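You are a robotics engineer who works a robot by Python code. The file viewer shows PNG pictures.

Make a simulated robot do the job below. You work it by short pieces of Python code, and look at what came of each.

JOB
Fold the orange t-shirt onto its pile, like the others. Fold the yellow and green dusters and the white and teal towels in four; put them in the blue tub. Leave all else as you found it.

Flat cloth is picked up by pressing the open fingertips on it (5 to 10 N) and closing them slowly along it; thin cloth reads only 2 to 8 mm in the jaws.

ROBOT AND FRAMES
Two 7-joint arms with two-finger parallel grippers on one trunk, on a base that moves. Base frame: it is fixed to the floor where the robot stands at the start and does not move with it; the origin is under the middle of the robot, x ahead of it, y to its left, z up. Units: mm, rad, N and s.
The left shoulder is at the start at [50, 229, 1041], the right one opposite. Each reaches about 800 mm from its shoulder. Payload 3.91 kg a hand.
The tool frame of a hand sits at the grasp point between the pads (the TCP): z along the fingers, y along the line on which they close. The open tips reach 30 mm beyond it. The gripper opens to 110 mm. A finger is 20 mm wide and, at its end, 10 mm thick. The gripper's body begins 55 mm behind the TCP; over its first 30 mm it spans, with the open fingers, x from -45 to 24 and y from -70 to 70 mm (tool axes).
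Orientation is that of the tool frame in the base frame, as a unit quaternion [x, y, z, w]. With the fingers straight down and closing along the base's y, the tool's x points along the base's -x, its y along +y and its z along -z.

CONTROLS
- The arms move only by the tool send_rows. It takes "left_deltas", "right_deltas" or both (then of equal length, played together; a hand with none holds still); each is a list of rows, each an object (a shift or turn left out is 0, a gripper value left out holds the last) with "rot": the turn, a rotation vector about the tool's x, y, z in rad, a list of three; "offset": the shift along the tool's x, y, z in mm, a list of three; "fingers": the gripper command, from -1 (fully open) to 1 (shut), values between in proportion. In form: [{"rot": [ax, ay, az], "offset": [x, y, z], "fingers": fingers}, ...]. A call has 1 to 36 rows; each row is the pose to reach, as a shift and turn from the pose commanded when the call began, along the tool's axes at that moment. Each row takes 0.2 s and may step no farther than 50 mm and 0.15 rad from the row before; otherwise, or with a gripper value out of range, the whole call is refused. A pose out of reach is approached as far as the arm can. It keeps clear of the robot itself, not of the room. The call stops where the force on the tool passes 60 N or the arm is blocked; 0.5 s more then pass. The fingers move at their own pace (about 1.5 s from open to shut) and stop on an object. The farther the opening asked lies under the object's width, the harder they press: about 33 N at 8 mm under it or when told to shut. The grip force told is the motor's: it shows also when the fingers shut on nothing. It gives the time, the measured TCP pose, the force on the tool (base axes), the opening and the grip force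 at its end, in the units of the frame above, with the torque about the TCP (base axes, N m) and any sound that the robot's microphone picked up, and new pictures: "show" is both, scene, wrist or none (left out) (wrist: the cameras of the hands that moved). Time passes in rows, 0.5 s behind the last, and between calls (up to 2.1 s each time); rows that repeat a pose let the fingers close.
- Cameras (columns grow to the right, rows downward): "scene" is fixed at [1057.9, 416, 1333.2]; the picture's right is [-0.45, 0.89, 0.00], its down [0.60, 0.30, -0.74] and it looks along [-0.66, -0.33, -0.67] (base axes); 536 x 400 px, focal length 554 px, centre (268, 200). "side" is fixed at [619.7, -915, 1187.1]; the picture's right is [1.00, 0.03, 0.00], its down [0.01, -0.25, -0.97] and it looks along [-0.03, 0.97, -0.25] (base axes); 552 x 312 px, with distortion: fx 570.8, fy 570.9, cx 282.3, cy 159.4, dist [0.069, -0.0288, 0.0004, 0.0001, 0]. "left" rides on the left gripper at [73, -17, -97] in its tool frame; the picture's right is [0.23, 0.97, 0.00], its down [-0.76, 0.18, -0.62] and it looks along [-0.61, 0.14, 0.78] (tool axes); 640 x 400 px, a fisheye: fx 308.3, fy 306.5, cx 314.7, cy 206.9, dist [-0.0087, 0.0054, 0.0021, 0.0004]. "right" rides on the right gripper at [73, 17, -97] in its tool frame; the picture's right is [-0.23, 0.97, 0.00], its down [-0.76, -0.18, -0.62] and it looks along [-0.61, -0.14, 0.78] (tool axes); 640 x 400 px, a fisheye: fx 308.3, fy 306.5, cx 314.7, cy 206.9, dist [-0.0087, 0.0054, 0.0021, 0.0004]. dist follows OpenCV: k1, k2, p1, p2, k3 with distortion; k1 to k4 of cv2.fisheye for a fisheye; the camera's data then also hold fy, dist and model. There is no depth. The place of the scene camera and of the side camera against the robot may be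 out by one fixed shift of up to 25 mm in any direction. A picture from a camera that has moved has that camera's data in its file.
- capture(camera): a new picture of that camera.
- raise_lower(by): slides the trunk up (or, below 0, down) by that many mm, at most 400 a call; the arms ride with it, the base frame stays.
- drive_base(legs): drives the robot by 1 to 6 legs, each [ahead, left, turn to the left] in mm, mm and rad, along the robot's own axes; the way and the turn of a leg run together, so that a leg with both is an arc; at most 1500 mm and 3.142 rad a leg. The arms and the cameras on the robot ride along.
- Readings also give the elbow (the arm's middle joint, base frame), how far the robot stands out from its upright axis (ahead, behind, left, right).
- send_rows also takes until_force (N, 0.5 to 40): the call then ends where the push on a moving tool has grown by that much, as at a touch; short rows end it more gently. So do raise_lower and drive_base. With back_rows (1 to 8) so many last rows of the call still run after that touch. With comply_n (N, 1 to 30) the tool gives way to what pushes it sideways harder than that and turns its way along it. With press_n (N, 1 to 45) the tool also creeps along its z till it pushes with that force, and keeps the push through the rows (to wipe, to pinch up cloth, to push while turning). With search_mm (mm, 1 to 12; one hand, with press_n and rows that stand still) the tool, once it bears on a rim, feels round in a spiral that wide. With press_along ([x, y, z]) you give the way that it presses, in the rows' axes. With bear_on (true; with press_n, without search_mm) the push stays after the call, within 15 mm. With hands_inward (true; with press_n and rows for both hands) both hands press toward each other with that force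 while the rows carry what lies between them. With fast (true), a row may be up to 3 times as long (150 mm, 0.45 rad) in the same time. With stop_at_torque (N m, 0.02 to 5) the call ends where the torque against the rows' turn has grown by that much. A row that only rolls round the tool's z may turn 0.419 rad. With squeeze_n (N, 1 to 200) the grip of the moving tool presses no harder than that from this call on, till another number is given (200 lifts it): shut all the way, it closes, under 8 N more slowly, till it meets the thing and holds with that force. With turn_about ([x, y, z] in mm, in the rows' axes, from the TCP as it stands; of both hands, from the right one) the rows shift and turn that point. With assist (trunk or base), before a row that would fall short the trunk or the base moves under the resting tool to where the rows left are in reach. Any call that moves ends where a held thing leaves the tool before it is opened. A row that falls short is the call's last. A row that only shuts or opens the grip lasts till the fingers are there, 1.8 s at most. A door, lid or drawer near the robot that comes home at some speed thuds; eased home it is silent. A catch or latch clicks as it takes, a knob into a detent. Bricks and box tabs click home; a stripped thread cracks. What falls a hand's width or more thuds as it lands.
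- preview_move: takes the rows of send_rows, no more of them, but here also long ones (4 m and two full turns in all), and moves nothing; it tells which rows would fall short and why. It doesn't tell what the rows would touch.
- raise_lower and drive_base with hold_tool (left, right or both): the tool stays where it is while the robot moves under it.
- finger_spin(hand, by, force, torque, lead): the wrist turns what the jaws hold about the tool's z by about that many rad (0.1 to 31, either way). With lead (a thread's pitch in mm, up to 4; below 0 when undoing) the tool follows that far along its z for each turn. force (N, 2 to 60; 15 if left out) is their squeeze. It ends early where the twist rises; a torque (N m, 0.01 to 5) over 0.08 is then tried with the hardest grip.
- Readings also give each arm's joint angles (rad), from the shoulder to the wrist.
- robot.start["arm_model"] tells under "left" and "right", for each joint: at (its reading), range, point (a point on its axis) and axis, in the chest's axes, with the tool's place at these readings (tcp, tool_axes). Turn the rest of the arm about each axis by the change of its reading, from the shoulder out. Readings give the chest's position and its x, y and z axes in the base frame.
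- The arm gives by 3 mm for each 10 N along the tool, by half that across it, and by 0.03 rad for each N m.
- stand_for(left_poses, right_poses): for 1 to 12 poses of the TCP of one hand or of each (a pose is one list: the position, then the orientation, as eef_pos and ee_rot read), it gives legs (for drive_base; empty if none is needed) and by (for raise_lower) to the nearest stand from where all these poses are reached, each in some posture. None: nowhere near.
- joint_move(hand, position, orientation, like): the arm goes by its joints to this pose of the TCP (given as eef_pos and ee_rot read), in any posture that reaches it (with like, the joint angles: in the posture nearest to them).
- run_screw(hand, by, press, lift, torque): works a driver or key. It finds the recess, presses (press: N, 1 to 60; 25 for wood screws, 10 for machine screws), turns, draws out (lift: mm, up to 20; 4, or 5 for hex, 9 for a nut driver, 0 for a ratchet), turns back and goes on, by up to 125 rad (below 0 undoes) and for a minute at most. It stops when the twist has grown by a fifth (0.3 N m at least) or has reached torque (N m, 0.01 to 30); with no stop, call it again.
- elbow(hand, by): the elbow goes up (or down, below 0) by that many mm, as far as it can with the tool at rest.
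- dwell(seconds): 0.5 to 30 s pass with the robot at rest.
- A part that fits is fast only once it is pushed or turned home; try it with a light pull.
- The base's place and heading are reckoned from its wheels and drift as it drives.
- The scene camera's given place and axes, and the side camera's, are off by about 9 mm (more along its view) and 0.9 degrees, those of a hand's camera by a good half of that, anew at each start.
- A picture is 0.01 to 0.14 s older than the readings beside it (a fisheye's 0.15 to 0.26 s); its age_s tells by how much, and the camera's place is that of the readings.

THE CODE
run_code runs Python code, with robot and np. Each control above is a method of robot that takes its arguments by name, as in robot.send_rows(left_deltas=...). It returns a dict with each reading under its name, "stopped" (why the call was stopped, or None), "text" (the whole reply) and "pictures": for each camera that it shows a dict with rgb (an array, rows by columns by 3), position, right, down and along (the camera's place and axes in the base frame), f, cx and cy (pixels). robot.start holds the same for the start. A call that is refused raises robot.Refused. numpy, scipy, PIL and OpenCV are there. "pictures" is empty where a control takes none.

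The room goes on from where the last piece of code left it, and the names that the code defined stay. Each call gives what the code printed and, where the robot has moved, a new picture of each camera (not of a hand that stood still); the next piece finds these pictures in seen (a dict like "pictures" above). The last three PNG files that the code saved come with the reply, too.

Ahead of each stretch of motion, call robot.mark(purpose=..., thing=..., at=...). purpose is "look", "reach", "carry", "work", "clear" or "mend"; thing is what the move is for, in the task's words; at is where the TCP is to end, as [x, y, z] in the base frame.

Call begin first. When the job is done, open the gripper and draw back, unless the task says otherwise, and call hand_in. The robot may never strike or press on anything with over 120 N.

Request:
begin()

```text
The code runs in /workdir/runs/start0.
t: 0.0
left_eef_pos: [409.4, 309.3, 930.0]
left_ee_rot: [0.0, 1.0, 0.0, 0.004]
left_contact_force: [0.0, 0.0, 0.0]
left_wrist_torque: [0.0, 0.0, 0.0]
left_finger_gap: 110.1
left_grip_force: 0.1
left_joint angles: [1.813, 1.169, -1.604, 1.953, 1.724, -1.705, 0.791]
left_elbow: [184.8, 507.0, 1074.1]
right_eef_pos: [409.9, -81.8, 955.4]
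right_ee_rot: [0.0, 1.0, 0.003, 0.003]
right_contact_force: [0.0, 0.0, 0.0]
right_wrist_torque: [0.0, 0.0, 0.0]
right_finger_gap: 110.1
right_grip_force: 0.0
right_joint angles: [1.77, 0.525, -1.471, 1.843, -1.356, 1.707, -1.799]
right_elbow: [322.0, -367.0, 1098.0]
trunk travel left (down, up): [-261.0, 242.0]
robot x, y, heading: [2.0, 2.1, -0.0]
stands out: [460.0, 300.0, 570.0, 430.0]
chest position: [0.1, 0.1, 1041.5]
chest axes: [[1.0, 0.0, 0.0], [0.0, 1.0, 0.0], [0.0, 0.0, 1.0]]
at 0 s; pictures: scene, right, left, side
```

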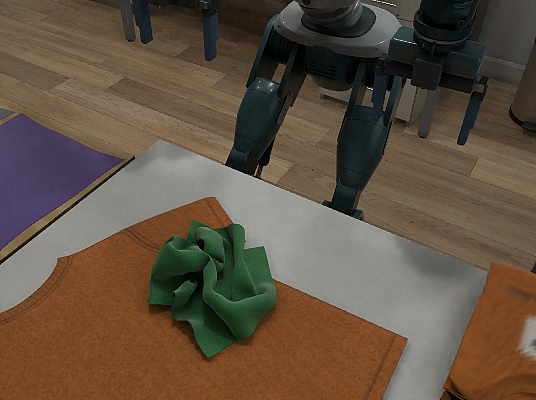

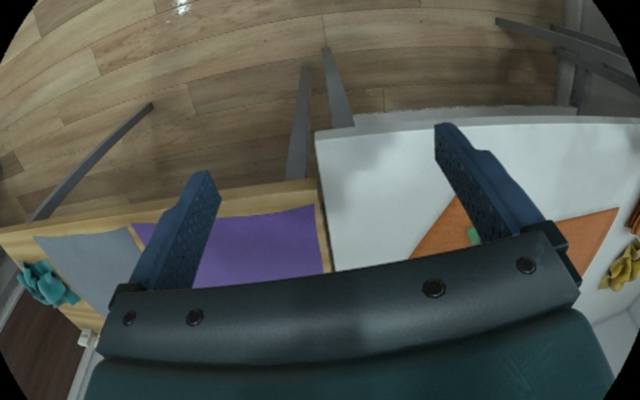

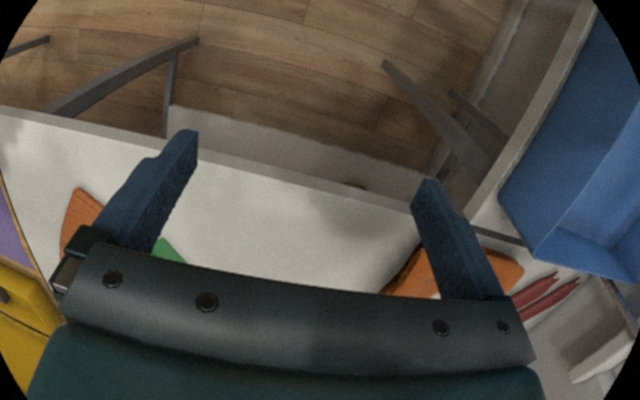

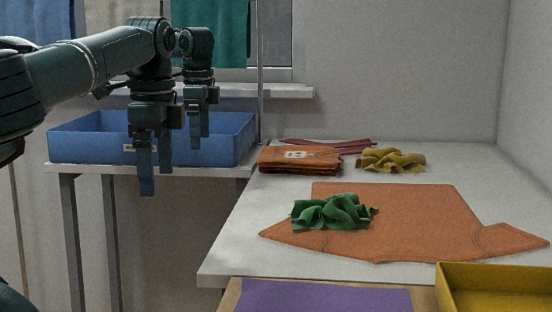

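```python
import numpy as np, cv2
from PIL import Image
print(robot.start.keys())
for k,v in robot.start['pictures'].items():
    print(k,{kk:(vv if kk!='rgb' else vv.shape) for kk,vv in v.items()})
print(robot.start['arm_model'])
def save(name,rgb,s=2):
    im=Image.fromarray(np.asarray(rgb).astype(np.uint8))
    im=im.resize((int(im.width*s),int(im.height*s)),Image.LANCZOS)
    im.save(name)
P=robot.start['pictures']
save('a.png',P['scene']['rgb'],2.5);save('b.png',P['side']['rgb'],3)
```

```text
dict_keys(['stopped', 'text', 't', 'left_eef_pos', 'left_ee_rot', 'left_contact_force', 'left_wrist_torque', 'left_finger_gap', 'left_grip_force', 'left_joint angles', 'left_elbow', 'right_eef_pos', 'right_ee_rot', 'right_contact_force', 'right_wrist_torque', 'right_finger_gap', 'right_grip_force', 'right_joint angles', 'right_elbow', 'trunk travel left (down, up)', 'robot x, y, heading', 'stands out', 'chest position', 'chest axes', 'pictures', 'arm_model'])
scene {'position': array([1057.9,  416. , 1333.2]), 'right': array([-0.4467,  0.8947,  0.    ]), 'down': array([ 0.5991,  0.2991, -0.7427]), 'along': array([-0.6645, -0.3318, -0.6696]), 'f': 553.7, 'cx': 268.0, 'cy': 200.0, 'age_s': 0.091, 'rgb': (400, 536, 3)}
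right {'position': array([ 336.4,  -65.7, 1052.5]), 'right': array([0.228 , 0.9736, 0.0069]), 'down': array([ 0.7573, -0.1818,  0.6272]), 'along': array([ 0.612 , -0.1378, -0.7789]), 'f': 308.3, 'cx': 314.7, 'cy': 206.9, 'fy': 306.5, 'dist': array([-0.0087,  0.0054,  0.0021,  0.0004]), 'model': 'fisheye', 'age_s': 0.195, 'rgb': (400, 640, 3)}
left {'position': array([ 335.5,  293.3, 1027. ]), 'right': array([-0.2257,  0.9742, -0.0035]), 'down': array([0.7566, 0.1776, 0.6293]), 'along': array([ 0.6136,  0.1394, -0.7772]), 'f': 308.3, 'cx': 314.7, 'cy': 206.9, 'fy': 306.5, 'dist': array([-0.0087,  0.0054,  0.0021,  0.0004]), 'model': 'fisheye', 'age_s': 0.214, 'rgb': (400, 640, 3)}
side {'position': array([ 619.7, -915. , 1187.1]), 'right': array([0.9996, 0.0297, 0.    ]), 'down': array([ 0.0075, -0.2506, -0.9681]), 'along': array([-0.0288,  0.9676, -0.2507]), 'f': 570.8, 'cx': 282.3, 'cy': 159.4, 'fy': 570.9, 'dist': array([ 0.069 , -0.0288,  0.0004,  0.0001,  0.    ]), 'model': 'radial', 'age_s': 0.117, 'rgb': (312, 552, 3)}
{'left': {'at': [1.8141, 1.17024, -1.60326, 1.9525, 1.72491, -1.70554, 0.79081], 'range': [[-1.15192, 2.96706], [-0.40143, 2.56563], [-2.56563, 2.56563], [0.03491, 2.51327], [-2.86234, 2.86234], [-2.00713, 2.00713], [-3.00197, 3.00197]], 'point': [[50.0, 164.6, 0.0], [50.0, 229.0, 0.0], [85.2, 314.6, 8.7], [185.4, 506.7, 32.9], [265.8, 453.2, 49.7], [407.6, 309.4, 78.6], [408.2, 309.4, 23.6]], 'axis': [[0.0, -1.0, 0.0], [-0.2409, 0.0, 0.9705], [-0.3785, -0.9208, -0.094], [0.2118, 0.0126, -0.9772], [-0.6951, 0.7048, -0.1416], [-0.7113, -0.7028, -0.0062], [-0.0095, 0.0008, 1.0]], 'slides': [False, False, False, False, False, False, False], 'tcp': [409.4, 309.3, -111.4], 'tool_axes': [[-1.0, 0.0006, -0.0095], [0.0006, 1.0, -0.0008], [0.0095, -0.0008, -1.0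]]}, 'right': {'at': [1.76889, 0.52482, -1.47114, 1.84272, -1.3563, 1.70623, -1.80013], 'range': [[-1.15192, 2.96706], [-0.40143, 2.56563], [-2.56563, 2.56563], [0.03491, 2.51327], [-2.86234, 2.86234], [-2.00713, 2.00713], [-3.00197, 3.00197]], 'point': [[50.0, -164.6, 0.0], [50.0, -229.0, 0.0], [128.9, -275.6, 15.8], [322.4, -367.1, 56.7], [362.8, -279.6, 74.7], [408.5, -82.9, 103.9], [408.9, -82.6, 48.9]], 'axis': [[0.0, -1.0, 0.0], [0.1968, 0.0, -0.9804], [0.8485, -0.5011, 0.1703], [-0.2447, -0.086, 0.9658], [0.2242, 0.9641, 0.1427], [-0.9738, 0.2273, -0.006], [0.0076, 0.0062, -1.0]], 'slides': [False, False, False, False, False, False, False], 'tcp': [410.0, -81.7, -86.1], 'tool_axes': [[-1.0, 0.0, -0.0076], [-0.0001, 1.0, 0.0062], [0.0076, 0.0062, -1.0]]}}
at 0 s; pictures: a.png, b.png
```

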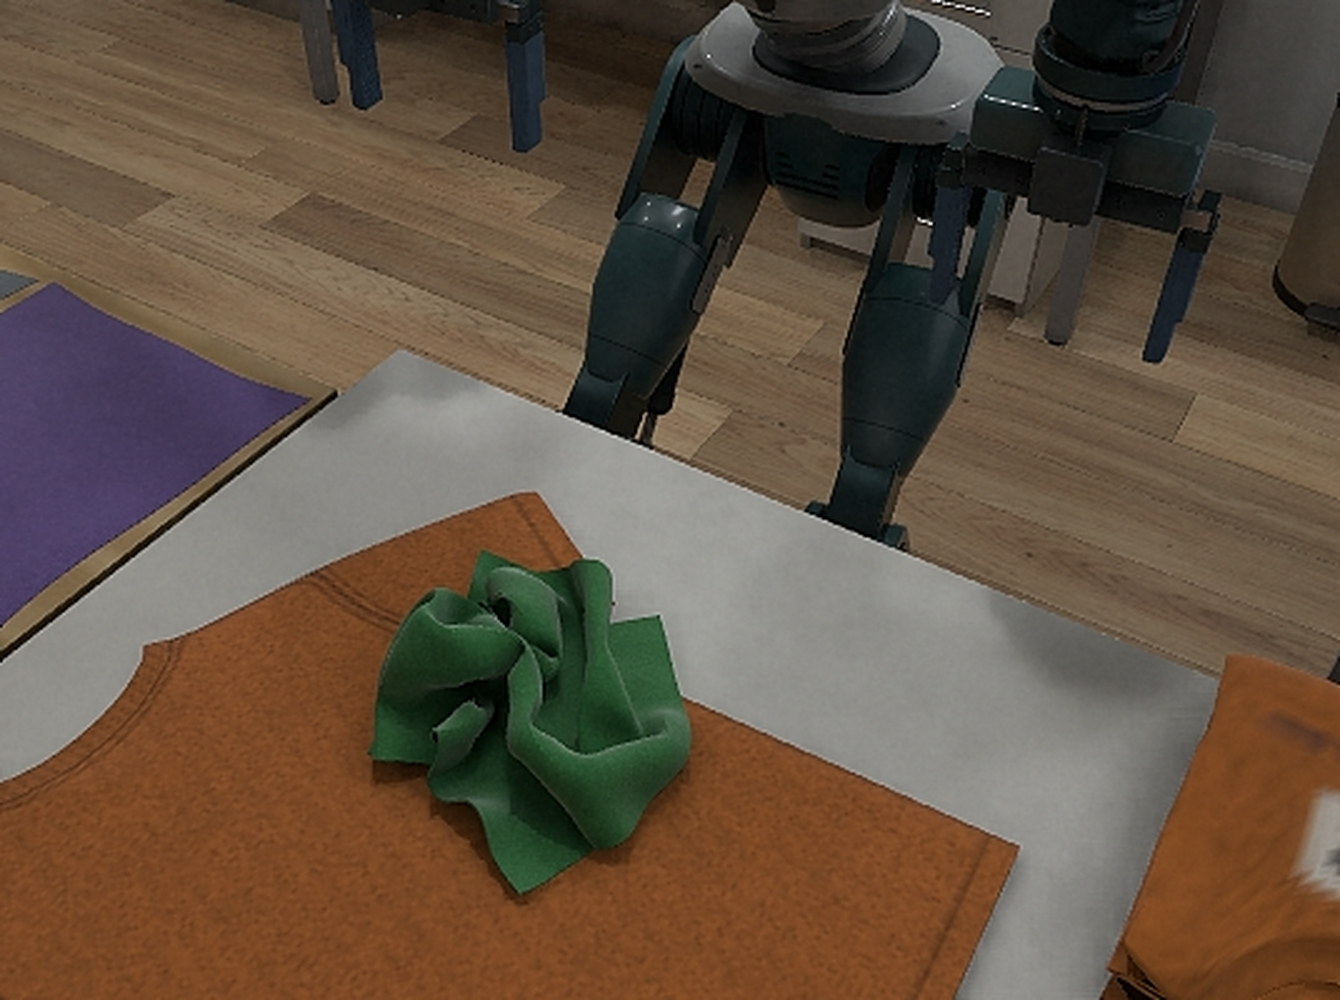

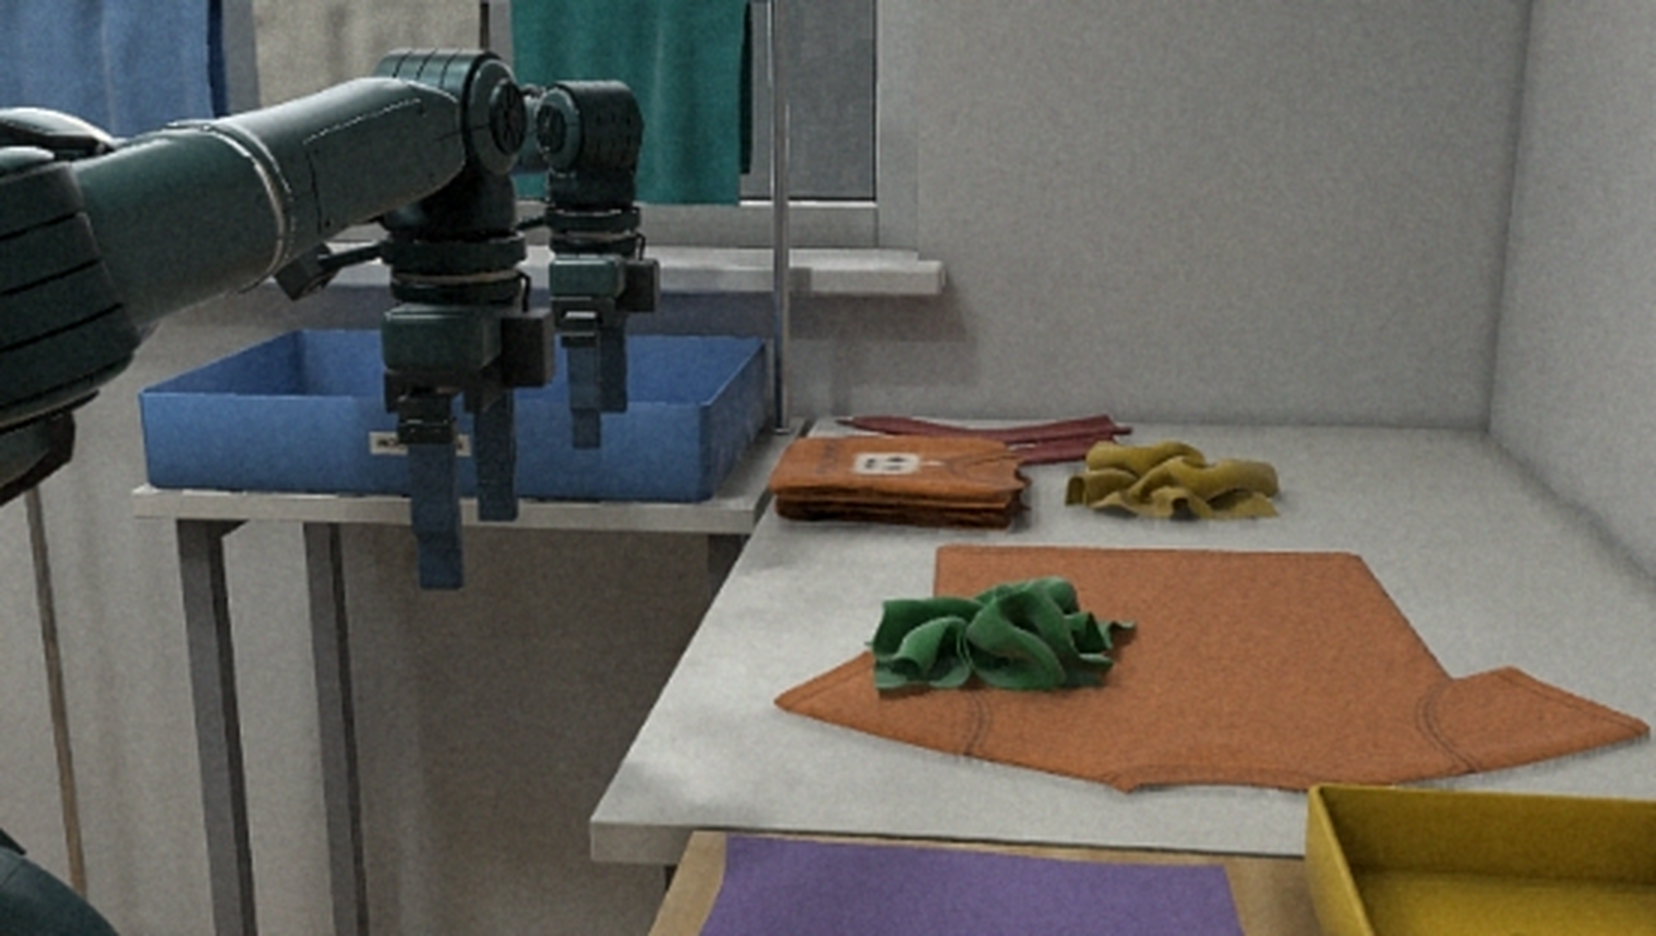

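```python
save('a.png',P['left']['rgb'],2.5);save('b.png',P['right']['rgb'],2.5)
print(robot.start['text'])
```

```text
t: 0.0
left_eef_pos: [409.4, 309.3, 930.0]
left_ee_rot: [0.0, 1.0, 0.0, 0.004]
left_contact_force: [0.0, 0.0, 0.0]
left_wrist_torque: [0.0, 0.0, 0.0]
left_finger_gap: 110.1
left_grip_force: 0.1
left_joint angles: [1.813, 1.169, -1.604, 1.953, 1.724, -1.705, 0.791]
left_elbow: [184.8, 507.0, 1074.1]
right_eef_pos: [409.9, -81.8, 955.4]
right_ee_rot: [0.0, 1.0, 0.003, 0.003]
right_contact_force: [0.0, 0.0, 0.0]
right_wrist_torque: [0.0, 0.0, 0.0]
right_finger_gap: 110.1
right_grip_force: 0.0
right_joint angles: [1.77, 0.525, -1.471, 1.843, -1.356, 1.707, -1.799]
right_elbow: [322.0, -367.0, 1098.0]
trunk travel left (down, up): [-261.0, 242.0]
robot x, y, heading: [2.0, 2.1, -0.0]
stands out: [460.0, 300.0, 570.0, 430.0]
chest position: [0.1, 0.1, 1041.5]
chest axes: [[1.0, 0.0, 0.0], [0.0, 1.0, 0.0], [0.0, 0.0, 1.0]]
at 0 s; pictures: a.png, b.png
```

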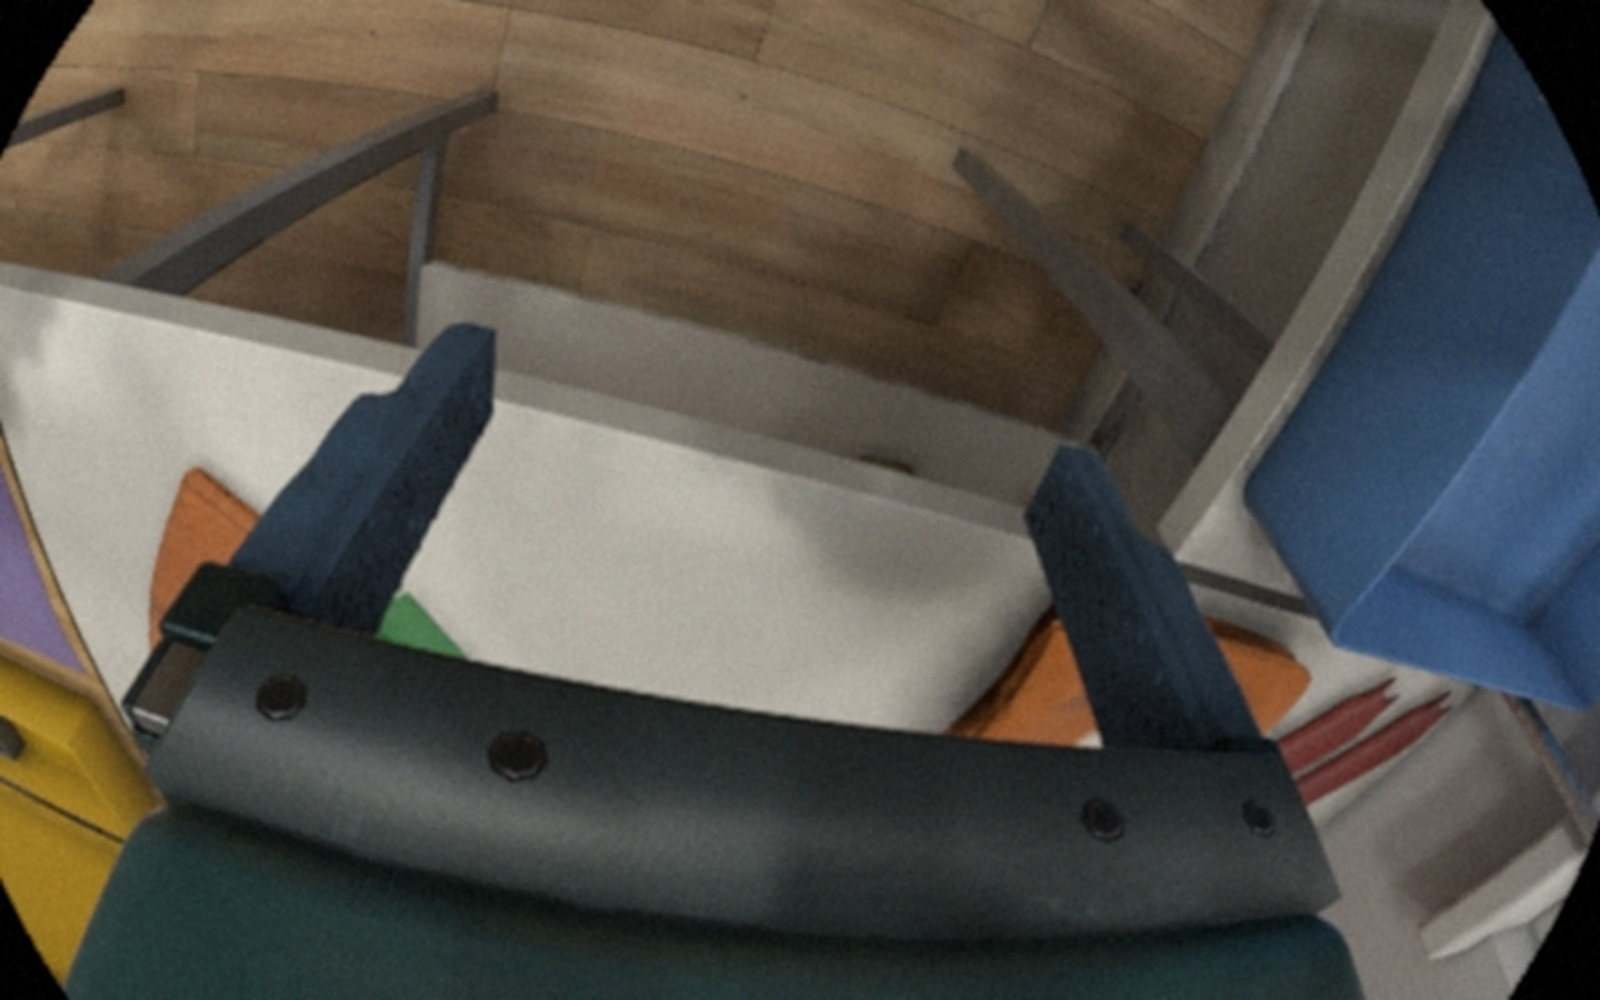

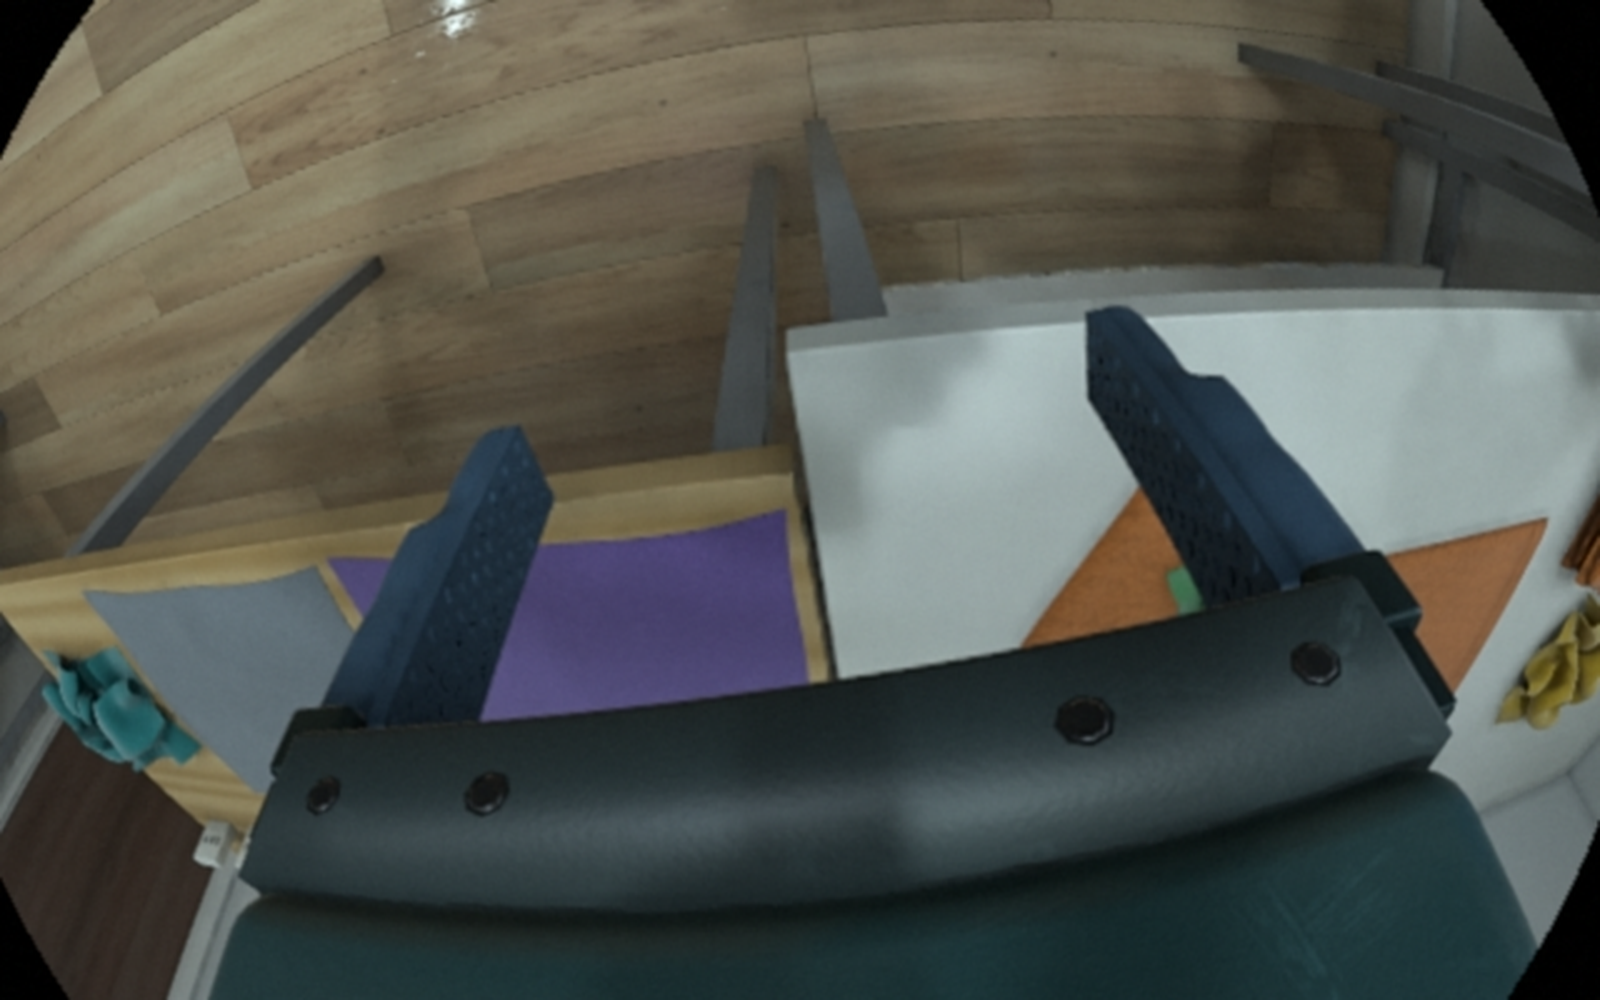

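```python
from scipy.spatial.transform import Rotation as Rot
def ray(c,u,v):
    f=c['f'];fy=c.get('fy',f);K=np.array([[f,0,c['cx']],[0,fy,c['cy']],[0,0,1.]])
    m=c.get('model')
    if m=='fisheye':
        x=(u-c['cx'])/f;y=(v-c['cy'])/fy;td=np.hypot(x,y);k=c['dist'];th=td
        for _ in range(20): th=td/(1+k[0]*th**2+k[1]*th**4+k[2]*th**6+k[3]*th**8)
        d=np.array([np.sin(th)*x/max(td,1e-9),np.sin(th)*y/max(td,1e-9),np.cos(th)])
    elif m=='radial':
        p=cv2.undistortPoints(np.array([[[u,v]]],float),K,np.array(c['dist']))[0,0];d=np.array([p[0],p[1],1.])
    else: d=np.array([(u-c['cx'])/f,(v-c['cy'])/fy,1.])
    w=d[0]*np.array(c['right'])+d[1]*np.array(c['down'])+d[2]*np.array(c['along'])
    return np.array(c['position'],float),w/np.linalg.norm(w)
def onz(c,u,v,z):
    o,d=ray(c,u,v);return o+d*(z-o[2])/d[2]
def onplane(c,u,v,ax,val):
    o,d=ray(c,u,v);return o+d*(val-o[ax])/d[ax]
def tri(*obs):
    A=np.zeros((3,3));b=np.zeros(3);rs=[ray(*o) for o in obs]
    for o,d in rs:
        M=np.eye(3)-np.outer(d,d);A+=M;b+=M@o
    p=np.linalg.solve(A,b)
    return p.round(1),[round(float(np.linalg.norm(np.cross(p-o,d))),1) for o,d in rs]
def proj(c,Pts):
    Pts=np.asarray(Pts,float);q=Pts-np.array(c['position'])
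    x=q@np.array(c['right']);y=q@np.array(c['down']);z=q@np.array(c['along'])
    f=c['f'];fy=c.get('fy',f);m=c.get('model')
    if m=='fisheye':
        r=np.hypot(x,y);th=np.arctan2(r,z);k=c['dist'];td=th*(1+k[0]*th**2+k[1]*th**4+k[2]*th**6+k[3]*th**8)
        a=td*x/np.maximum(r,1e-9);b=td*y/np.maximum(r,1e-9)
    else:
        z=np.where(z>1,z,np.nan)
        a=x/z;b=y/z
        if m=='radial':
            k=c['dist'];r2=a*a+b*b;s=1+k[0]*r2+k[1]*r2**2
            a,b=a*s+2*k[2]*a*b+k[3]*(r2+2*a*a),b*s+k[2]*(r2+2*b*b)+2*k[3]*a*b
    return np.stack([a*f+c['cx'],b*fy+c['cy']],-1)
S,D,L,R=P['scene'],P['side'],P['left'],P['right']
def px(x,y,s): return ((x+.5)/s-.5,(y+.5)/s-.5)
print('table corner',tri((S,*px(402,350,2.5)),(D,*px(592,820,3)),(R,*px(788,352,2.5))))
print('sleeve tip',tri((S,*px(535,492,2.5)),(D,*px(775,703,3)),(L,*px(195,468,2.5))))
print('hem near',tri((S,*px(1019,847,2.5)),(D,*px(937,546,3)),(R,*px(1548,518,2.5))))
print('neck near',tri((S,*px(145,646,2.5)),(D,*px(1128,793,3))))
print('purple corner',tri((S,*px(309,399,2.5)),(D,*px(727,838,3)),(R,*px(786,510,2.5))))
print('tub corner top',tri((D,*px(703,405,3)),(L,*px(1337,640,2.5))))
print('tub corner bottom',tri((D,*px(703,500,3)),(L,*px(1245,490,2.5))))
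```

```text
table corner (array([461.5, -89.3, 787.2]), [5.3, 0.9, 5.5])
sleeve tip (array([547.7,  67.7, 792.8]), [4.9, 3.1, 6.0])
hem near (array([657.9, 393.1, 791.6]), [3.6, 6.6, 5.5])
neck near (array([744.8, -50.2, 788.9]), [1.3, 1.3])
purple corner (array([ 534.5, -108.8,  788.8]), [4.0, 1.5, 4.5])
tub corner top (array([454.9, 513.3, 884. ]), [2.8, 2.8])
tub corner bottom (array([453.7, 514.4, 799.3]), [3.0, 3.0])
at 0 s; pictures: none, as the robot has not moved
```

```python
def ortho(c,z=790,xr=(400,1250),yr=(-200,1000),s=1.0,grid=100,name=None):
    # image up = +x, image left = +y
    xs=np.arange(xr[1],xr[0],-1/s);ys=np.arange(yr[1],yr[0],-1/s)
    Y,X=np.meshgrid(ys,xs)
    uv=proj(c,np.stack([X,Y,np.full_like(X,z)],-1))
    uv=np.nan_to_num(uv,nan=-1e4).astype(np.float32)
    im=cv2.remap(np.ascontiguousarray(c['rgb']),uv[...,0],uv[...,1],cv2.INTER_CUBIC)
    if grid:
        im=im.copy();ov=im.copy()
        for x in range(int(np.ceil(xr[0]/grid)*grid),int(xr[1])+1,grid):
            r=int(round((xr[1]-x)*s));cv2.line(ov,(0,r),(im.shape[1],r),(255,255,255),1)
        for y in range(int(np.ceil(yr[0]/grid)*grid),int(yr[1])+1,grid):
            cc=int(round((yr[1]-y)*s));cv2.line(ov,(cc,0),(cc,im.shape[0]),(255,255,255),1)
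        im=cv2.addWeighted(im,.75,ov,.25,0)
        for x in range(int(np.ceil(xr[0]/grid)*grid),int(xr[1])+1,grid):
            r=int(round((xr[1]-x)*s));cv2.putText(im,str(x),(2,r-2),0,.45,(255,255,0),1)
        for y in range(int(np.ceil(yr[0]/grid)*grid),int(yr[1])+1,grid):
            cc=int(round((yr[1]-y)*s));cv2.putText(im,str(y),(cc+2,12),0,.45,(0,255,255),1)
    if name: Image.fromarray(im).save(name)
    return im
ortho(S,name='a.png',yr=(-400,700),xr=(400,1100),s=1.3);ortho(D,name='b.png',yr=(-400,1100),xr=(-50,1300));ortho(R,name='c.png',yr=(-1400,800),xr=(300,1200),s=.7);
```

```text
at 0 s; pictures: a.png, b.png, c.png
```

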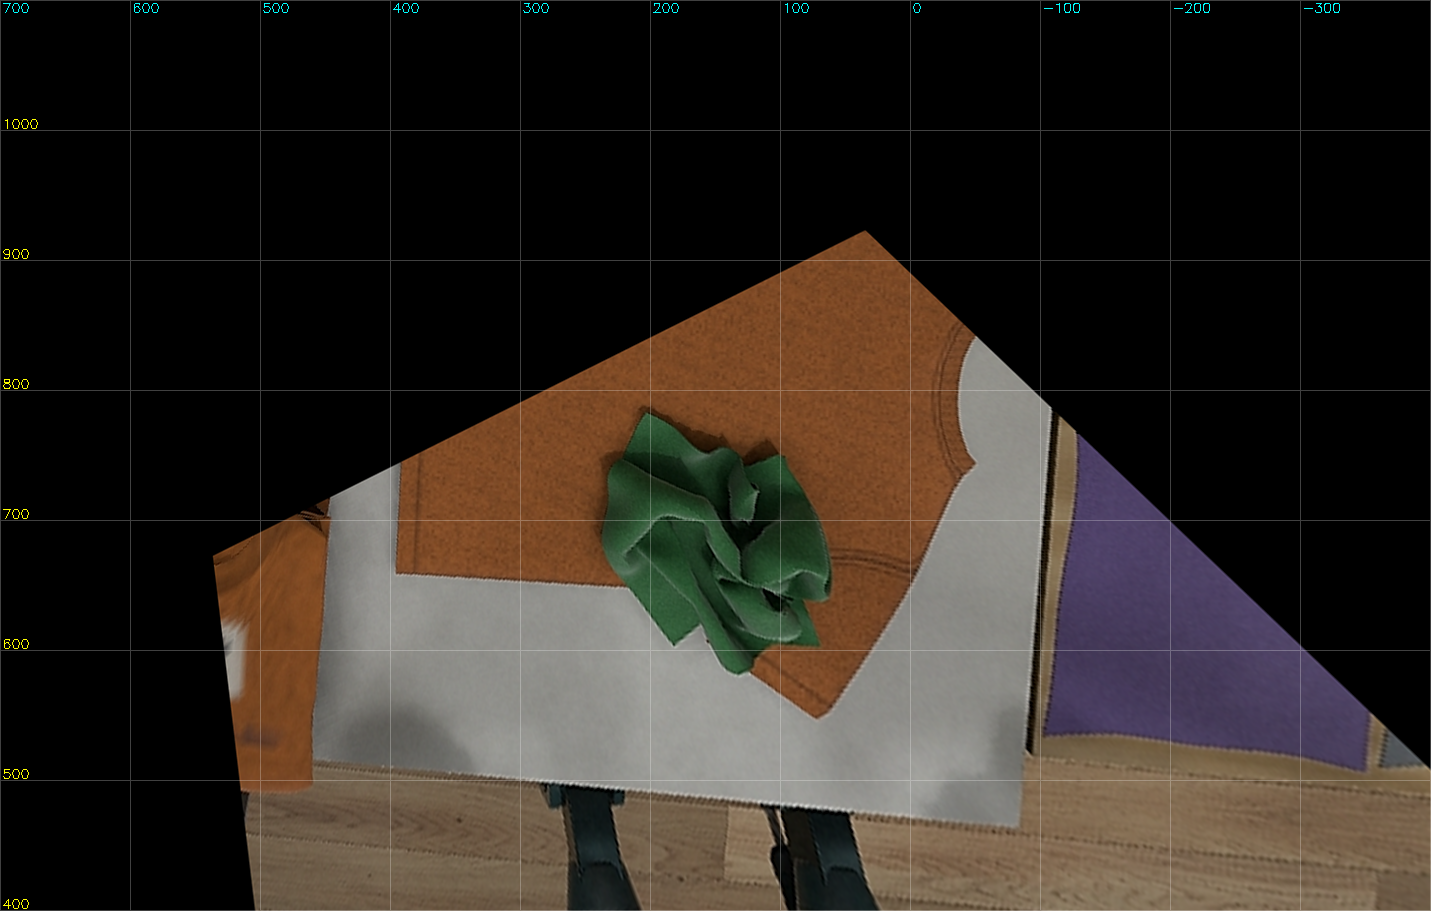

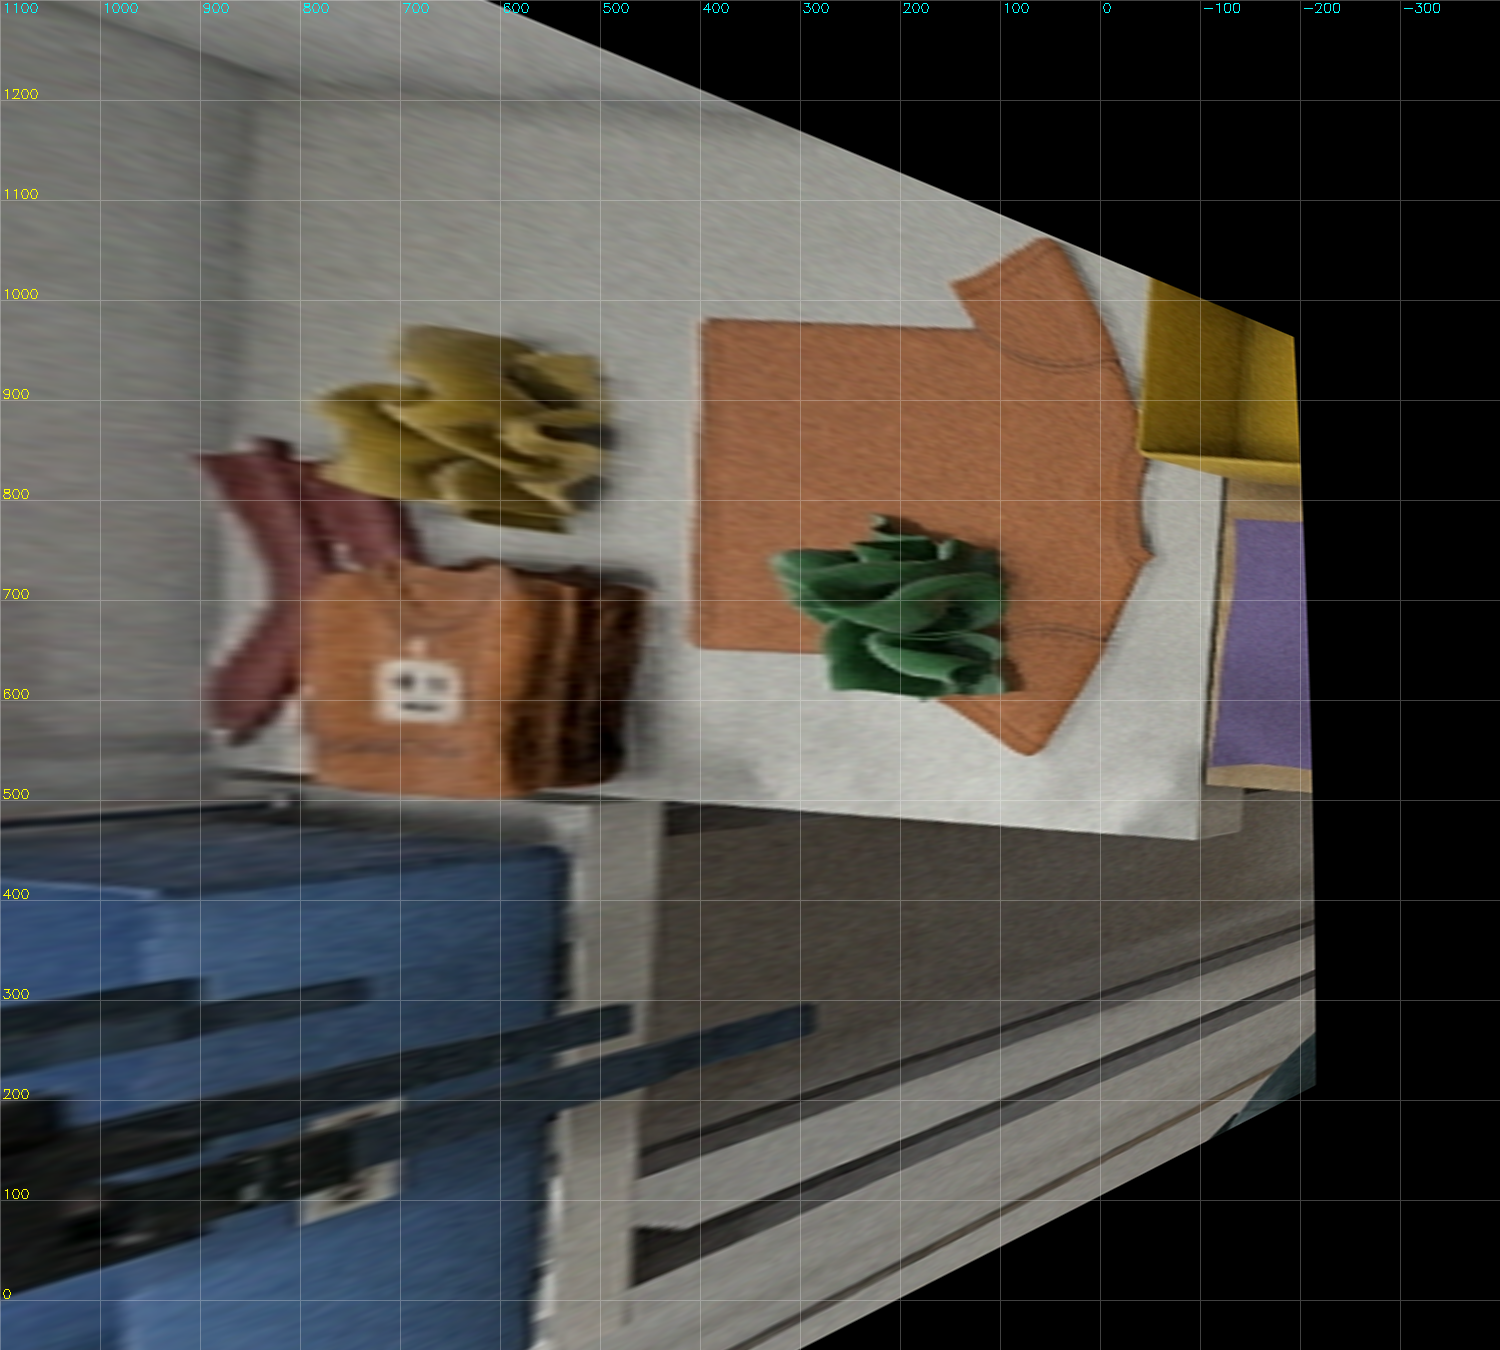

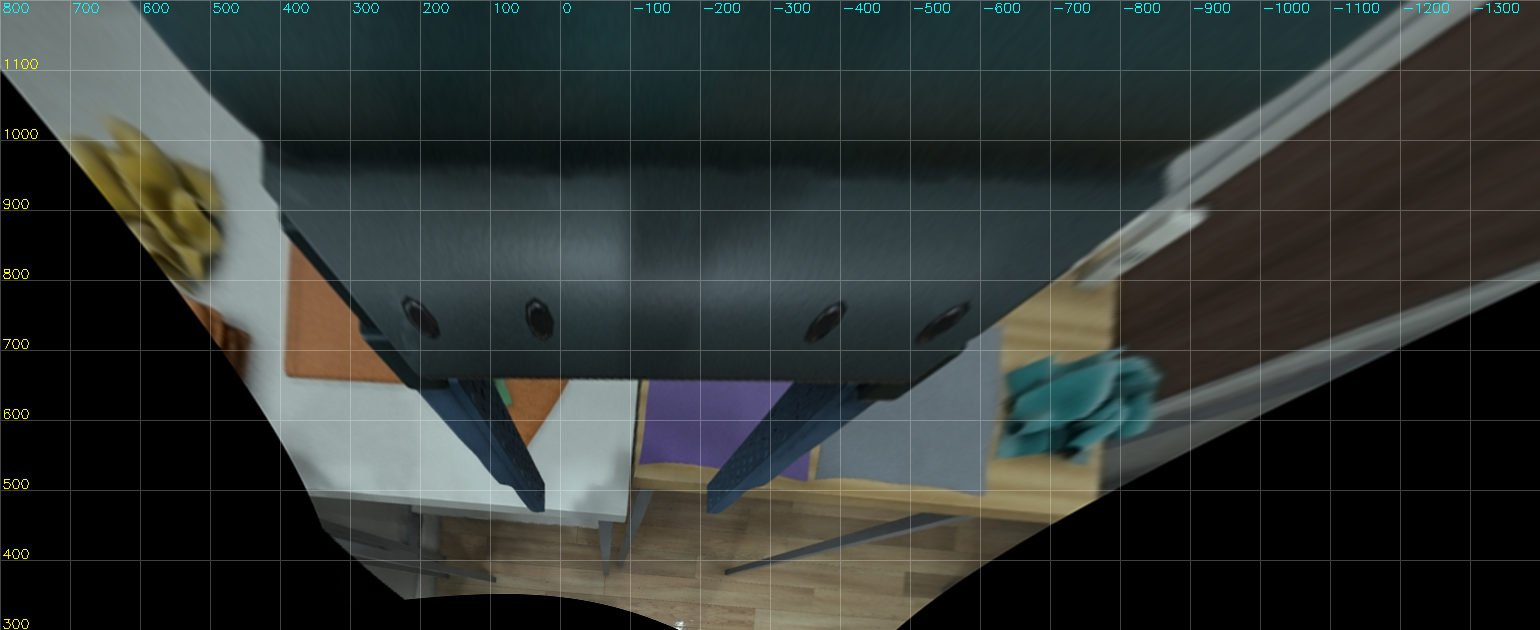

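```python
st=dict(robot.start)
def pose(h,r=None):
    r=r or st;return np.array(r[h+'_eef_pos'],float),Rot.from_quat(r[h+'_ee_rot'])
def tips(h,r=None):
    r=r or st;p,q=pose(h,r);g=r[h+'_finger_gap']
    return [p+q.apply([sx*10,sy*(g/2+t),30]) for sy in(-1,1) for sx,t in((-1,0),(1,0),(1,10),(-1,10))]
def crop(c,box,s,name=None,pts=None,gamma=1.0,tick=20):
    x0,y0,x1,y1=box;im=np.ascontiguousarray(c['rgb'][y0:y1,x0:x1])
    im=cv2.resize(im,None,fx=s,fy=s,interpolation=cv2.INTER_CUBIC)
    if gamma!=1: im=(255*(im/255.)**gamma).astype(np.uint8)
    if pts is not None:
        for u,v in proj(c,np.array(pts)):
            if np.isfinite(u): cv2.circle(im,(int((u-x0+.5)*s),int((v-y0+.5)*s)),2,(255,0,0),-1)
    if tick:
        for u in range((x0//tick+1)*tick,x1,tick):
            X=int((u-x0+.5)*s);cv2.line(im,(X,0),(X,6),(255,255,0),1);cv2.putText(im,str(u),(X-12,18),0,.4,(255,255,0),1)
        for v in range((y0//tick+1)*tick,y1,tick):
            Y=int((v-y0+.5)*s);cv2.line(im,(0,Y),(6,Y),(255,255,0),1);cv2.putText(im,str(v),(8,Y+4),0,.4,(255,255,0),1)
    if name: Image.fromarray(im).save(name)
    return im
T=tips('left')+tips('right')
crop(S,(110,0,510,180),4,'a.png',T,.7);crop(D,(100,90,260,210),8,'b.png',T,.7);crop(S,(130,195,300,370),7,'c.png',None,.7);
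```

```text
at 0 s; pictures: a.png, b.png, c.png
```

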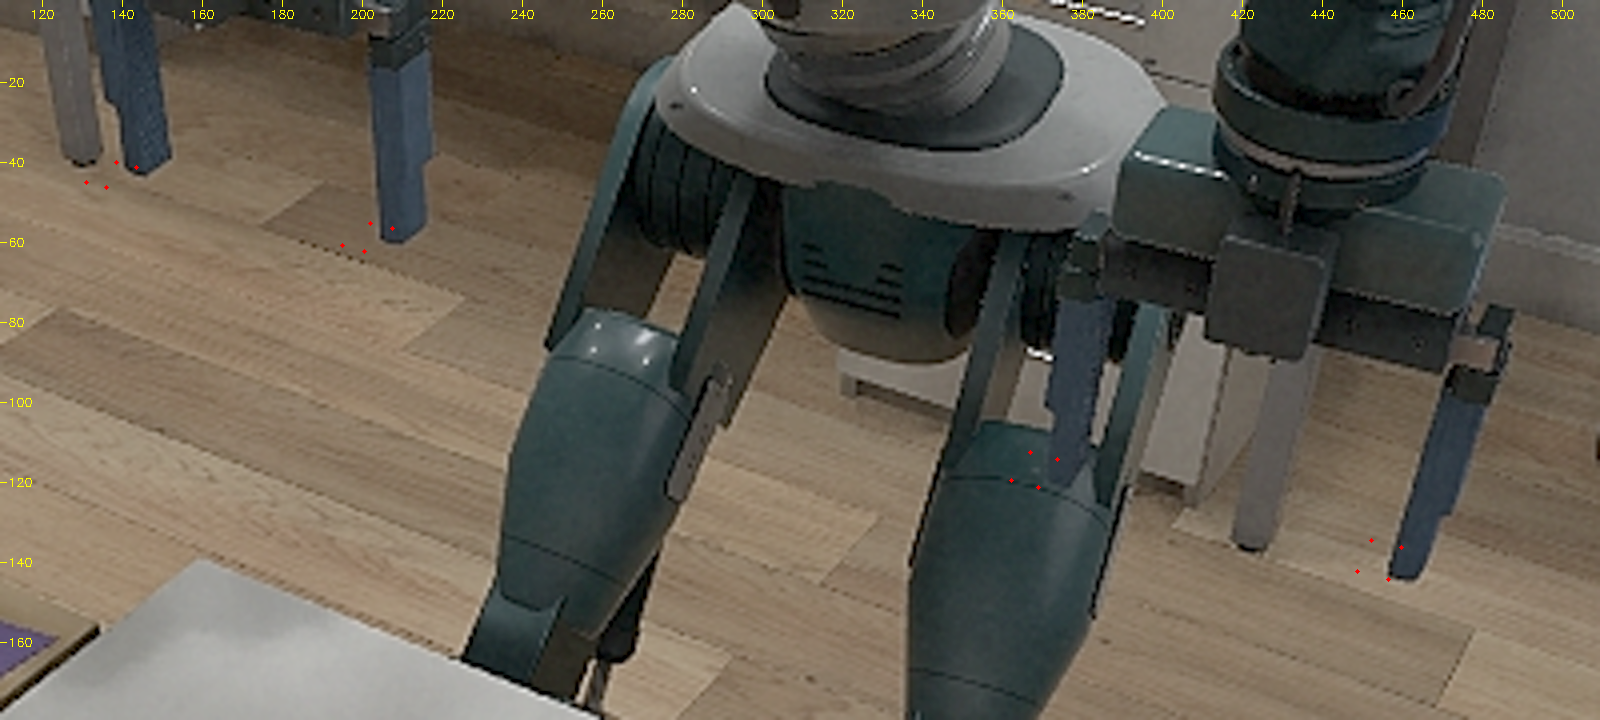

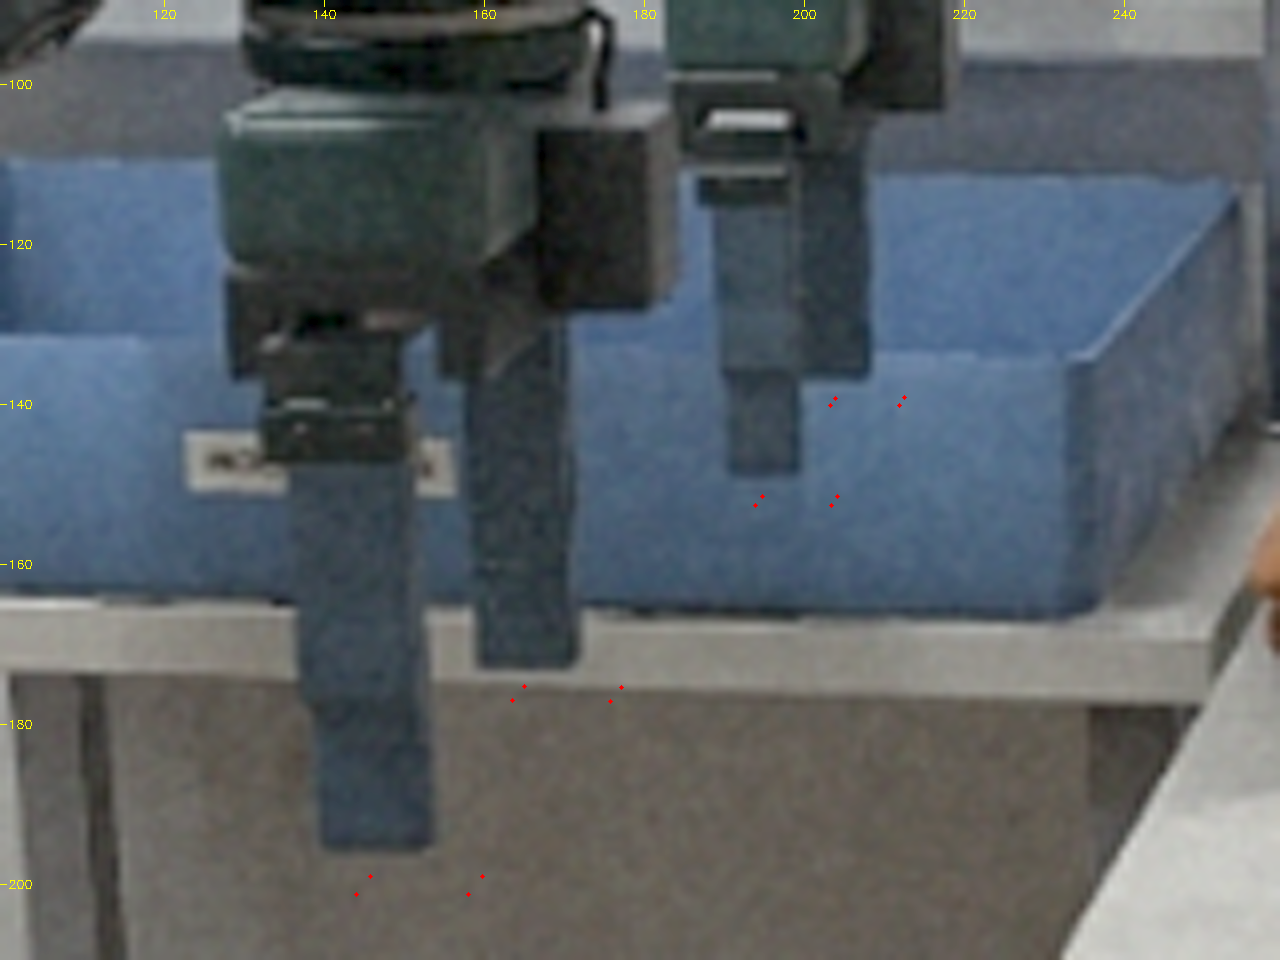

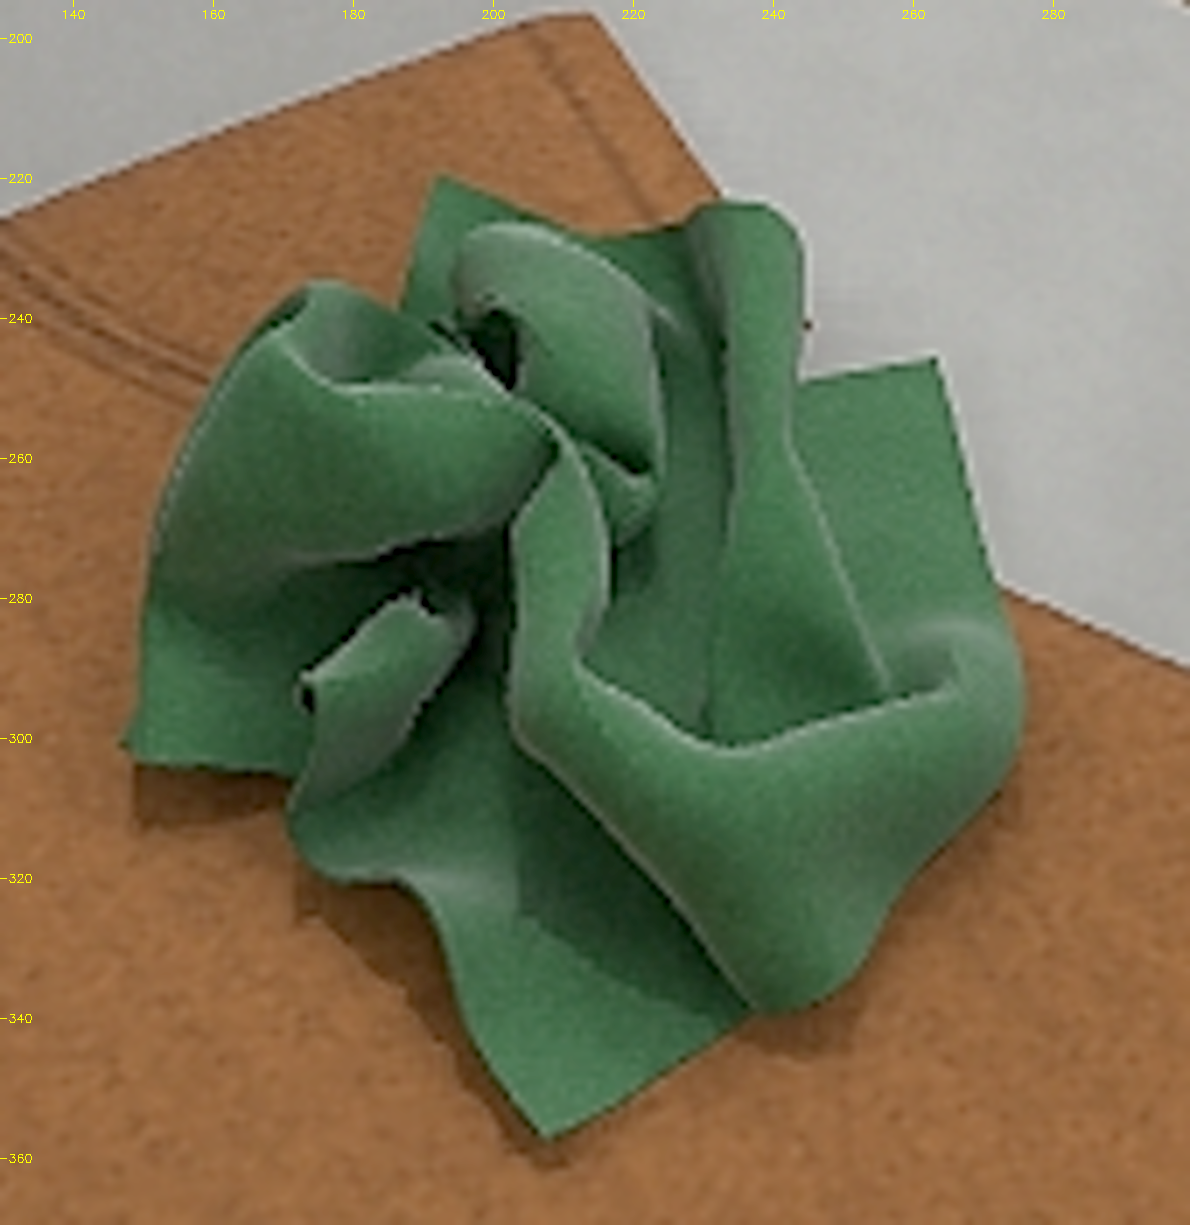

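```python
a=crop(L,(150,110,230,190),8,None,tips('left'),.6,10);b=crop(L,(390,160,470,240),8,None,tips('left'),.6,10)
c=crop(R,(165,150,245,230),8,None,tips('right'),.6,10);d=crop(R,(410,105,490,185),8,None,tips('right'),.6,10)
Image.fromarray(np.vstack([np.hstack([a,b]),np.hstack([c,d])])).save('a.png')
print(proj(L,tips('left')).round(1),proj(R,tips('right')).round(1))
print(proj(S,T).round(1),proj(D,T).round(1))
crop(D,(240,120,440,260),7,'b.png',None,.7);crop(D,(0,0,330,180),4.5,'c.png',None,.7);
```

```text
[[200.9 160.6]
 [202.3 124.5]
 [182.7 121.6]
 [182.5 157.5]
 [409.1 200.2]
 [424.1 169.8]
 [440.4 174.1]
 [424.9 203.6]] [[220.  200.2]
 [204.9 169.8]
 [188.6 174.1]
 [204.2 203.6]
 [428.2 160.4]
 [426.7 124.2]
 [446.4 121.3]
 [446.7 157.2]]
[[369.2 121.3]
 [373.8 114.3]
 [367.1 112.5]
 [362.4 119.5]
 [448.9 142.3]
 [452.3 134.6]
 [459.8 136.5]
 [456.5 144.4]
 [136.2  46.3]
 [143.7  41.3]
 [138.7  40. ]
 [131.1  45.1]
 [195.1  60.9]
 [202.   55.4]
 [207.6  56.7]
 [200.7  62.3]] [[204.2 151.5]
 [194.8 151.5]
 [193.9 152.7]
 [203.4 152.7]
 [211.9 140.2]
 [203.3 140.2]
 [204.  139.3]
 [212.6 139.2]
 [159.8 199.1]
 [145.9 199. ]
 [144.  201.3]
 [158.1 201.3]
 [175.9 177.1]
 [163.6 177.1]
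 [165.  175.4]
 [177.2 175.4]]
at 0 s; pictures: a.png, b.png, c.png
```

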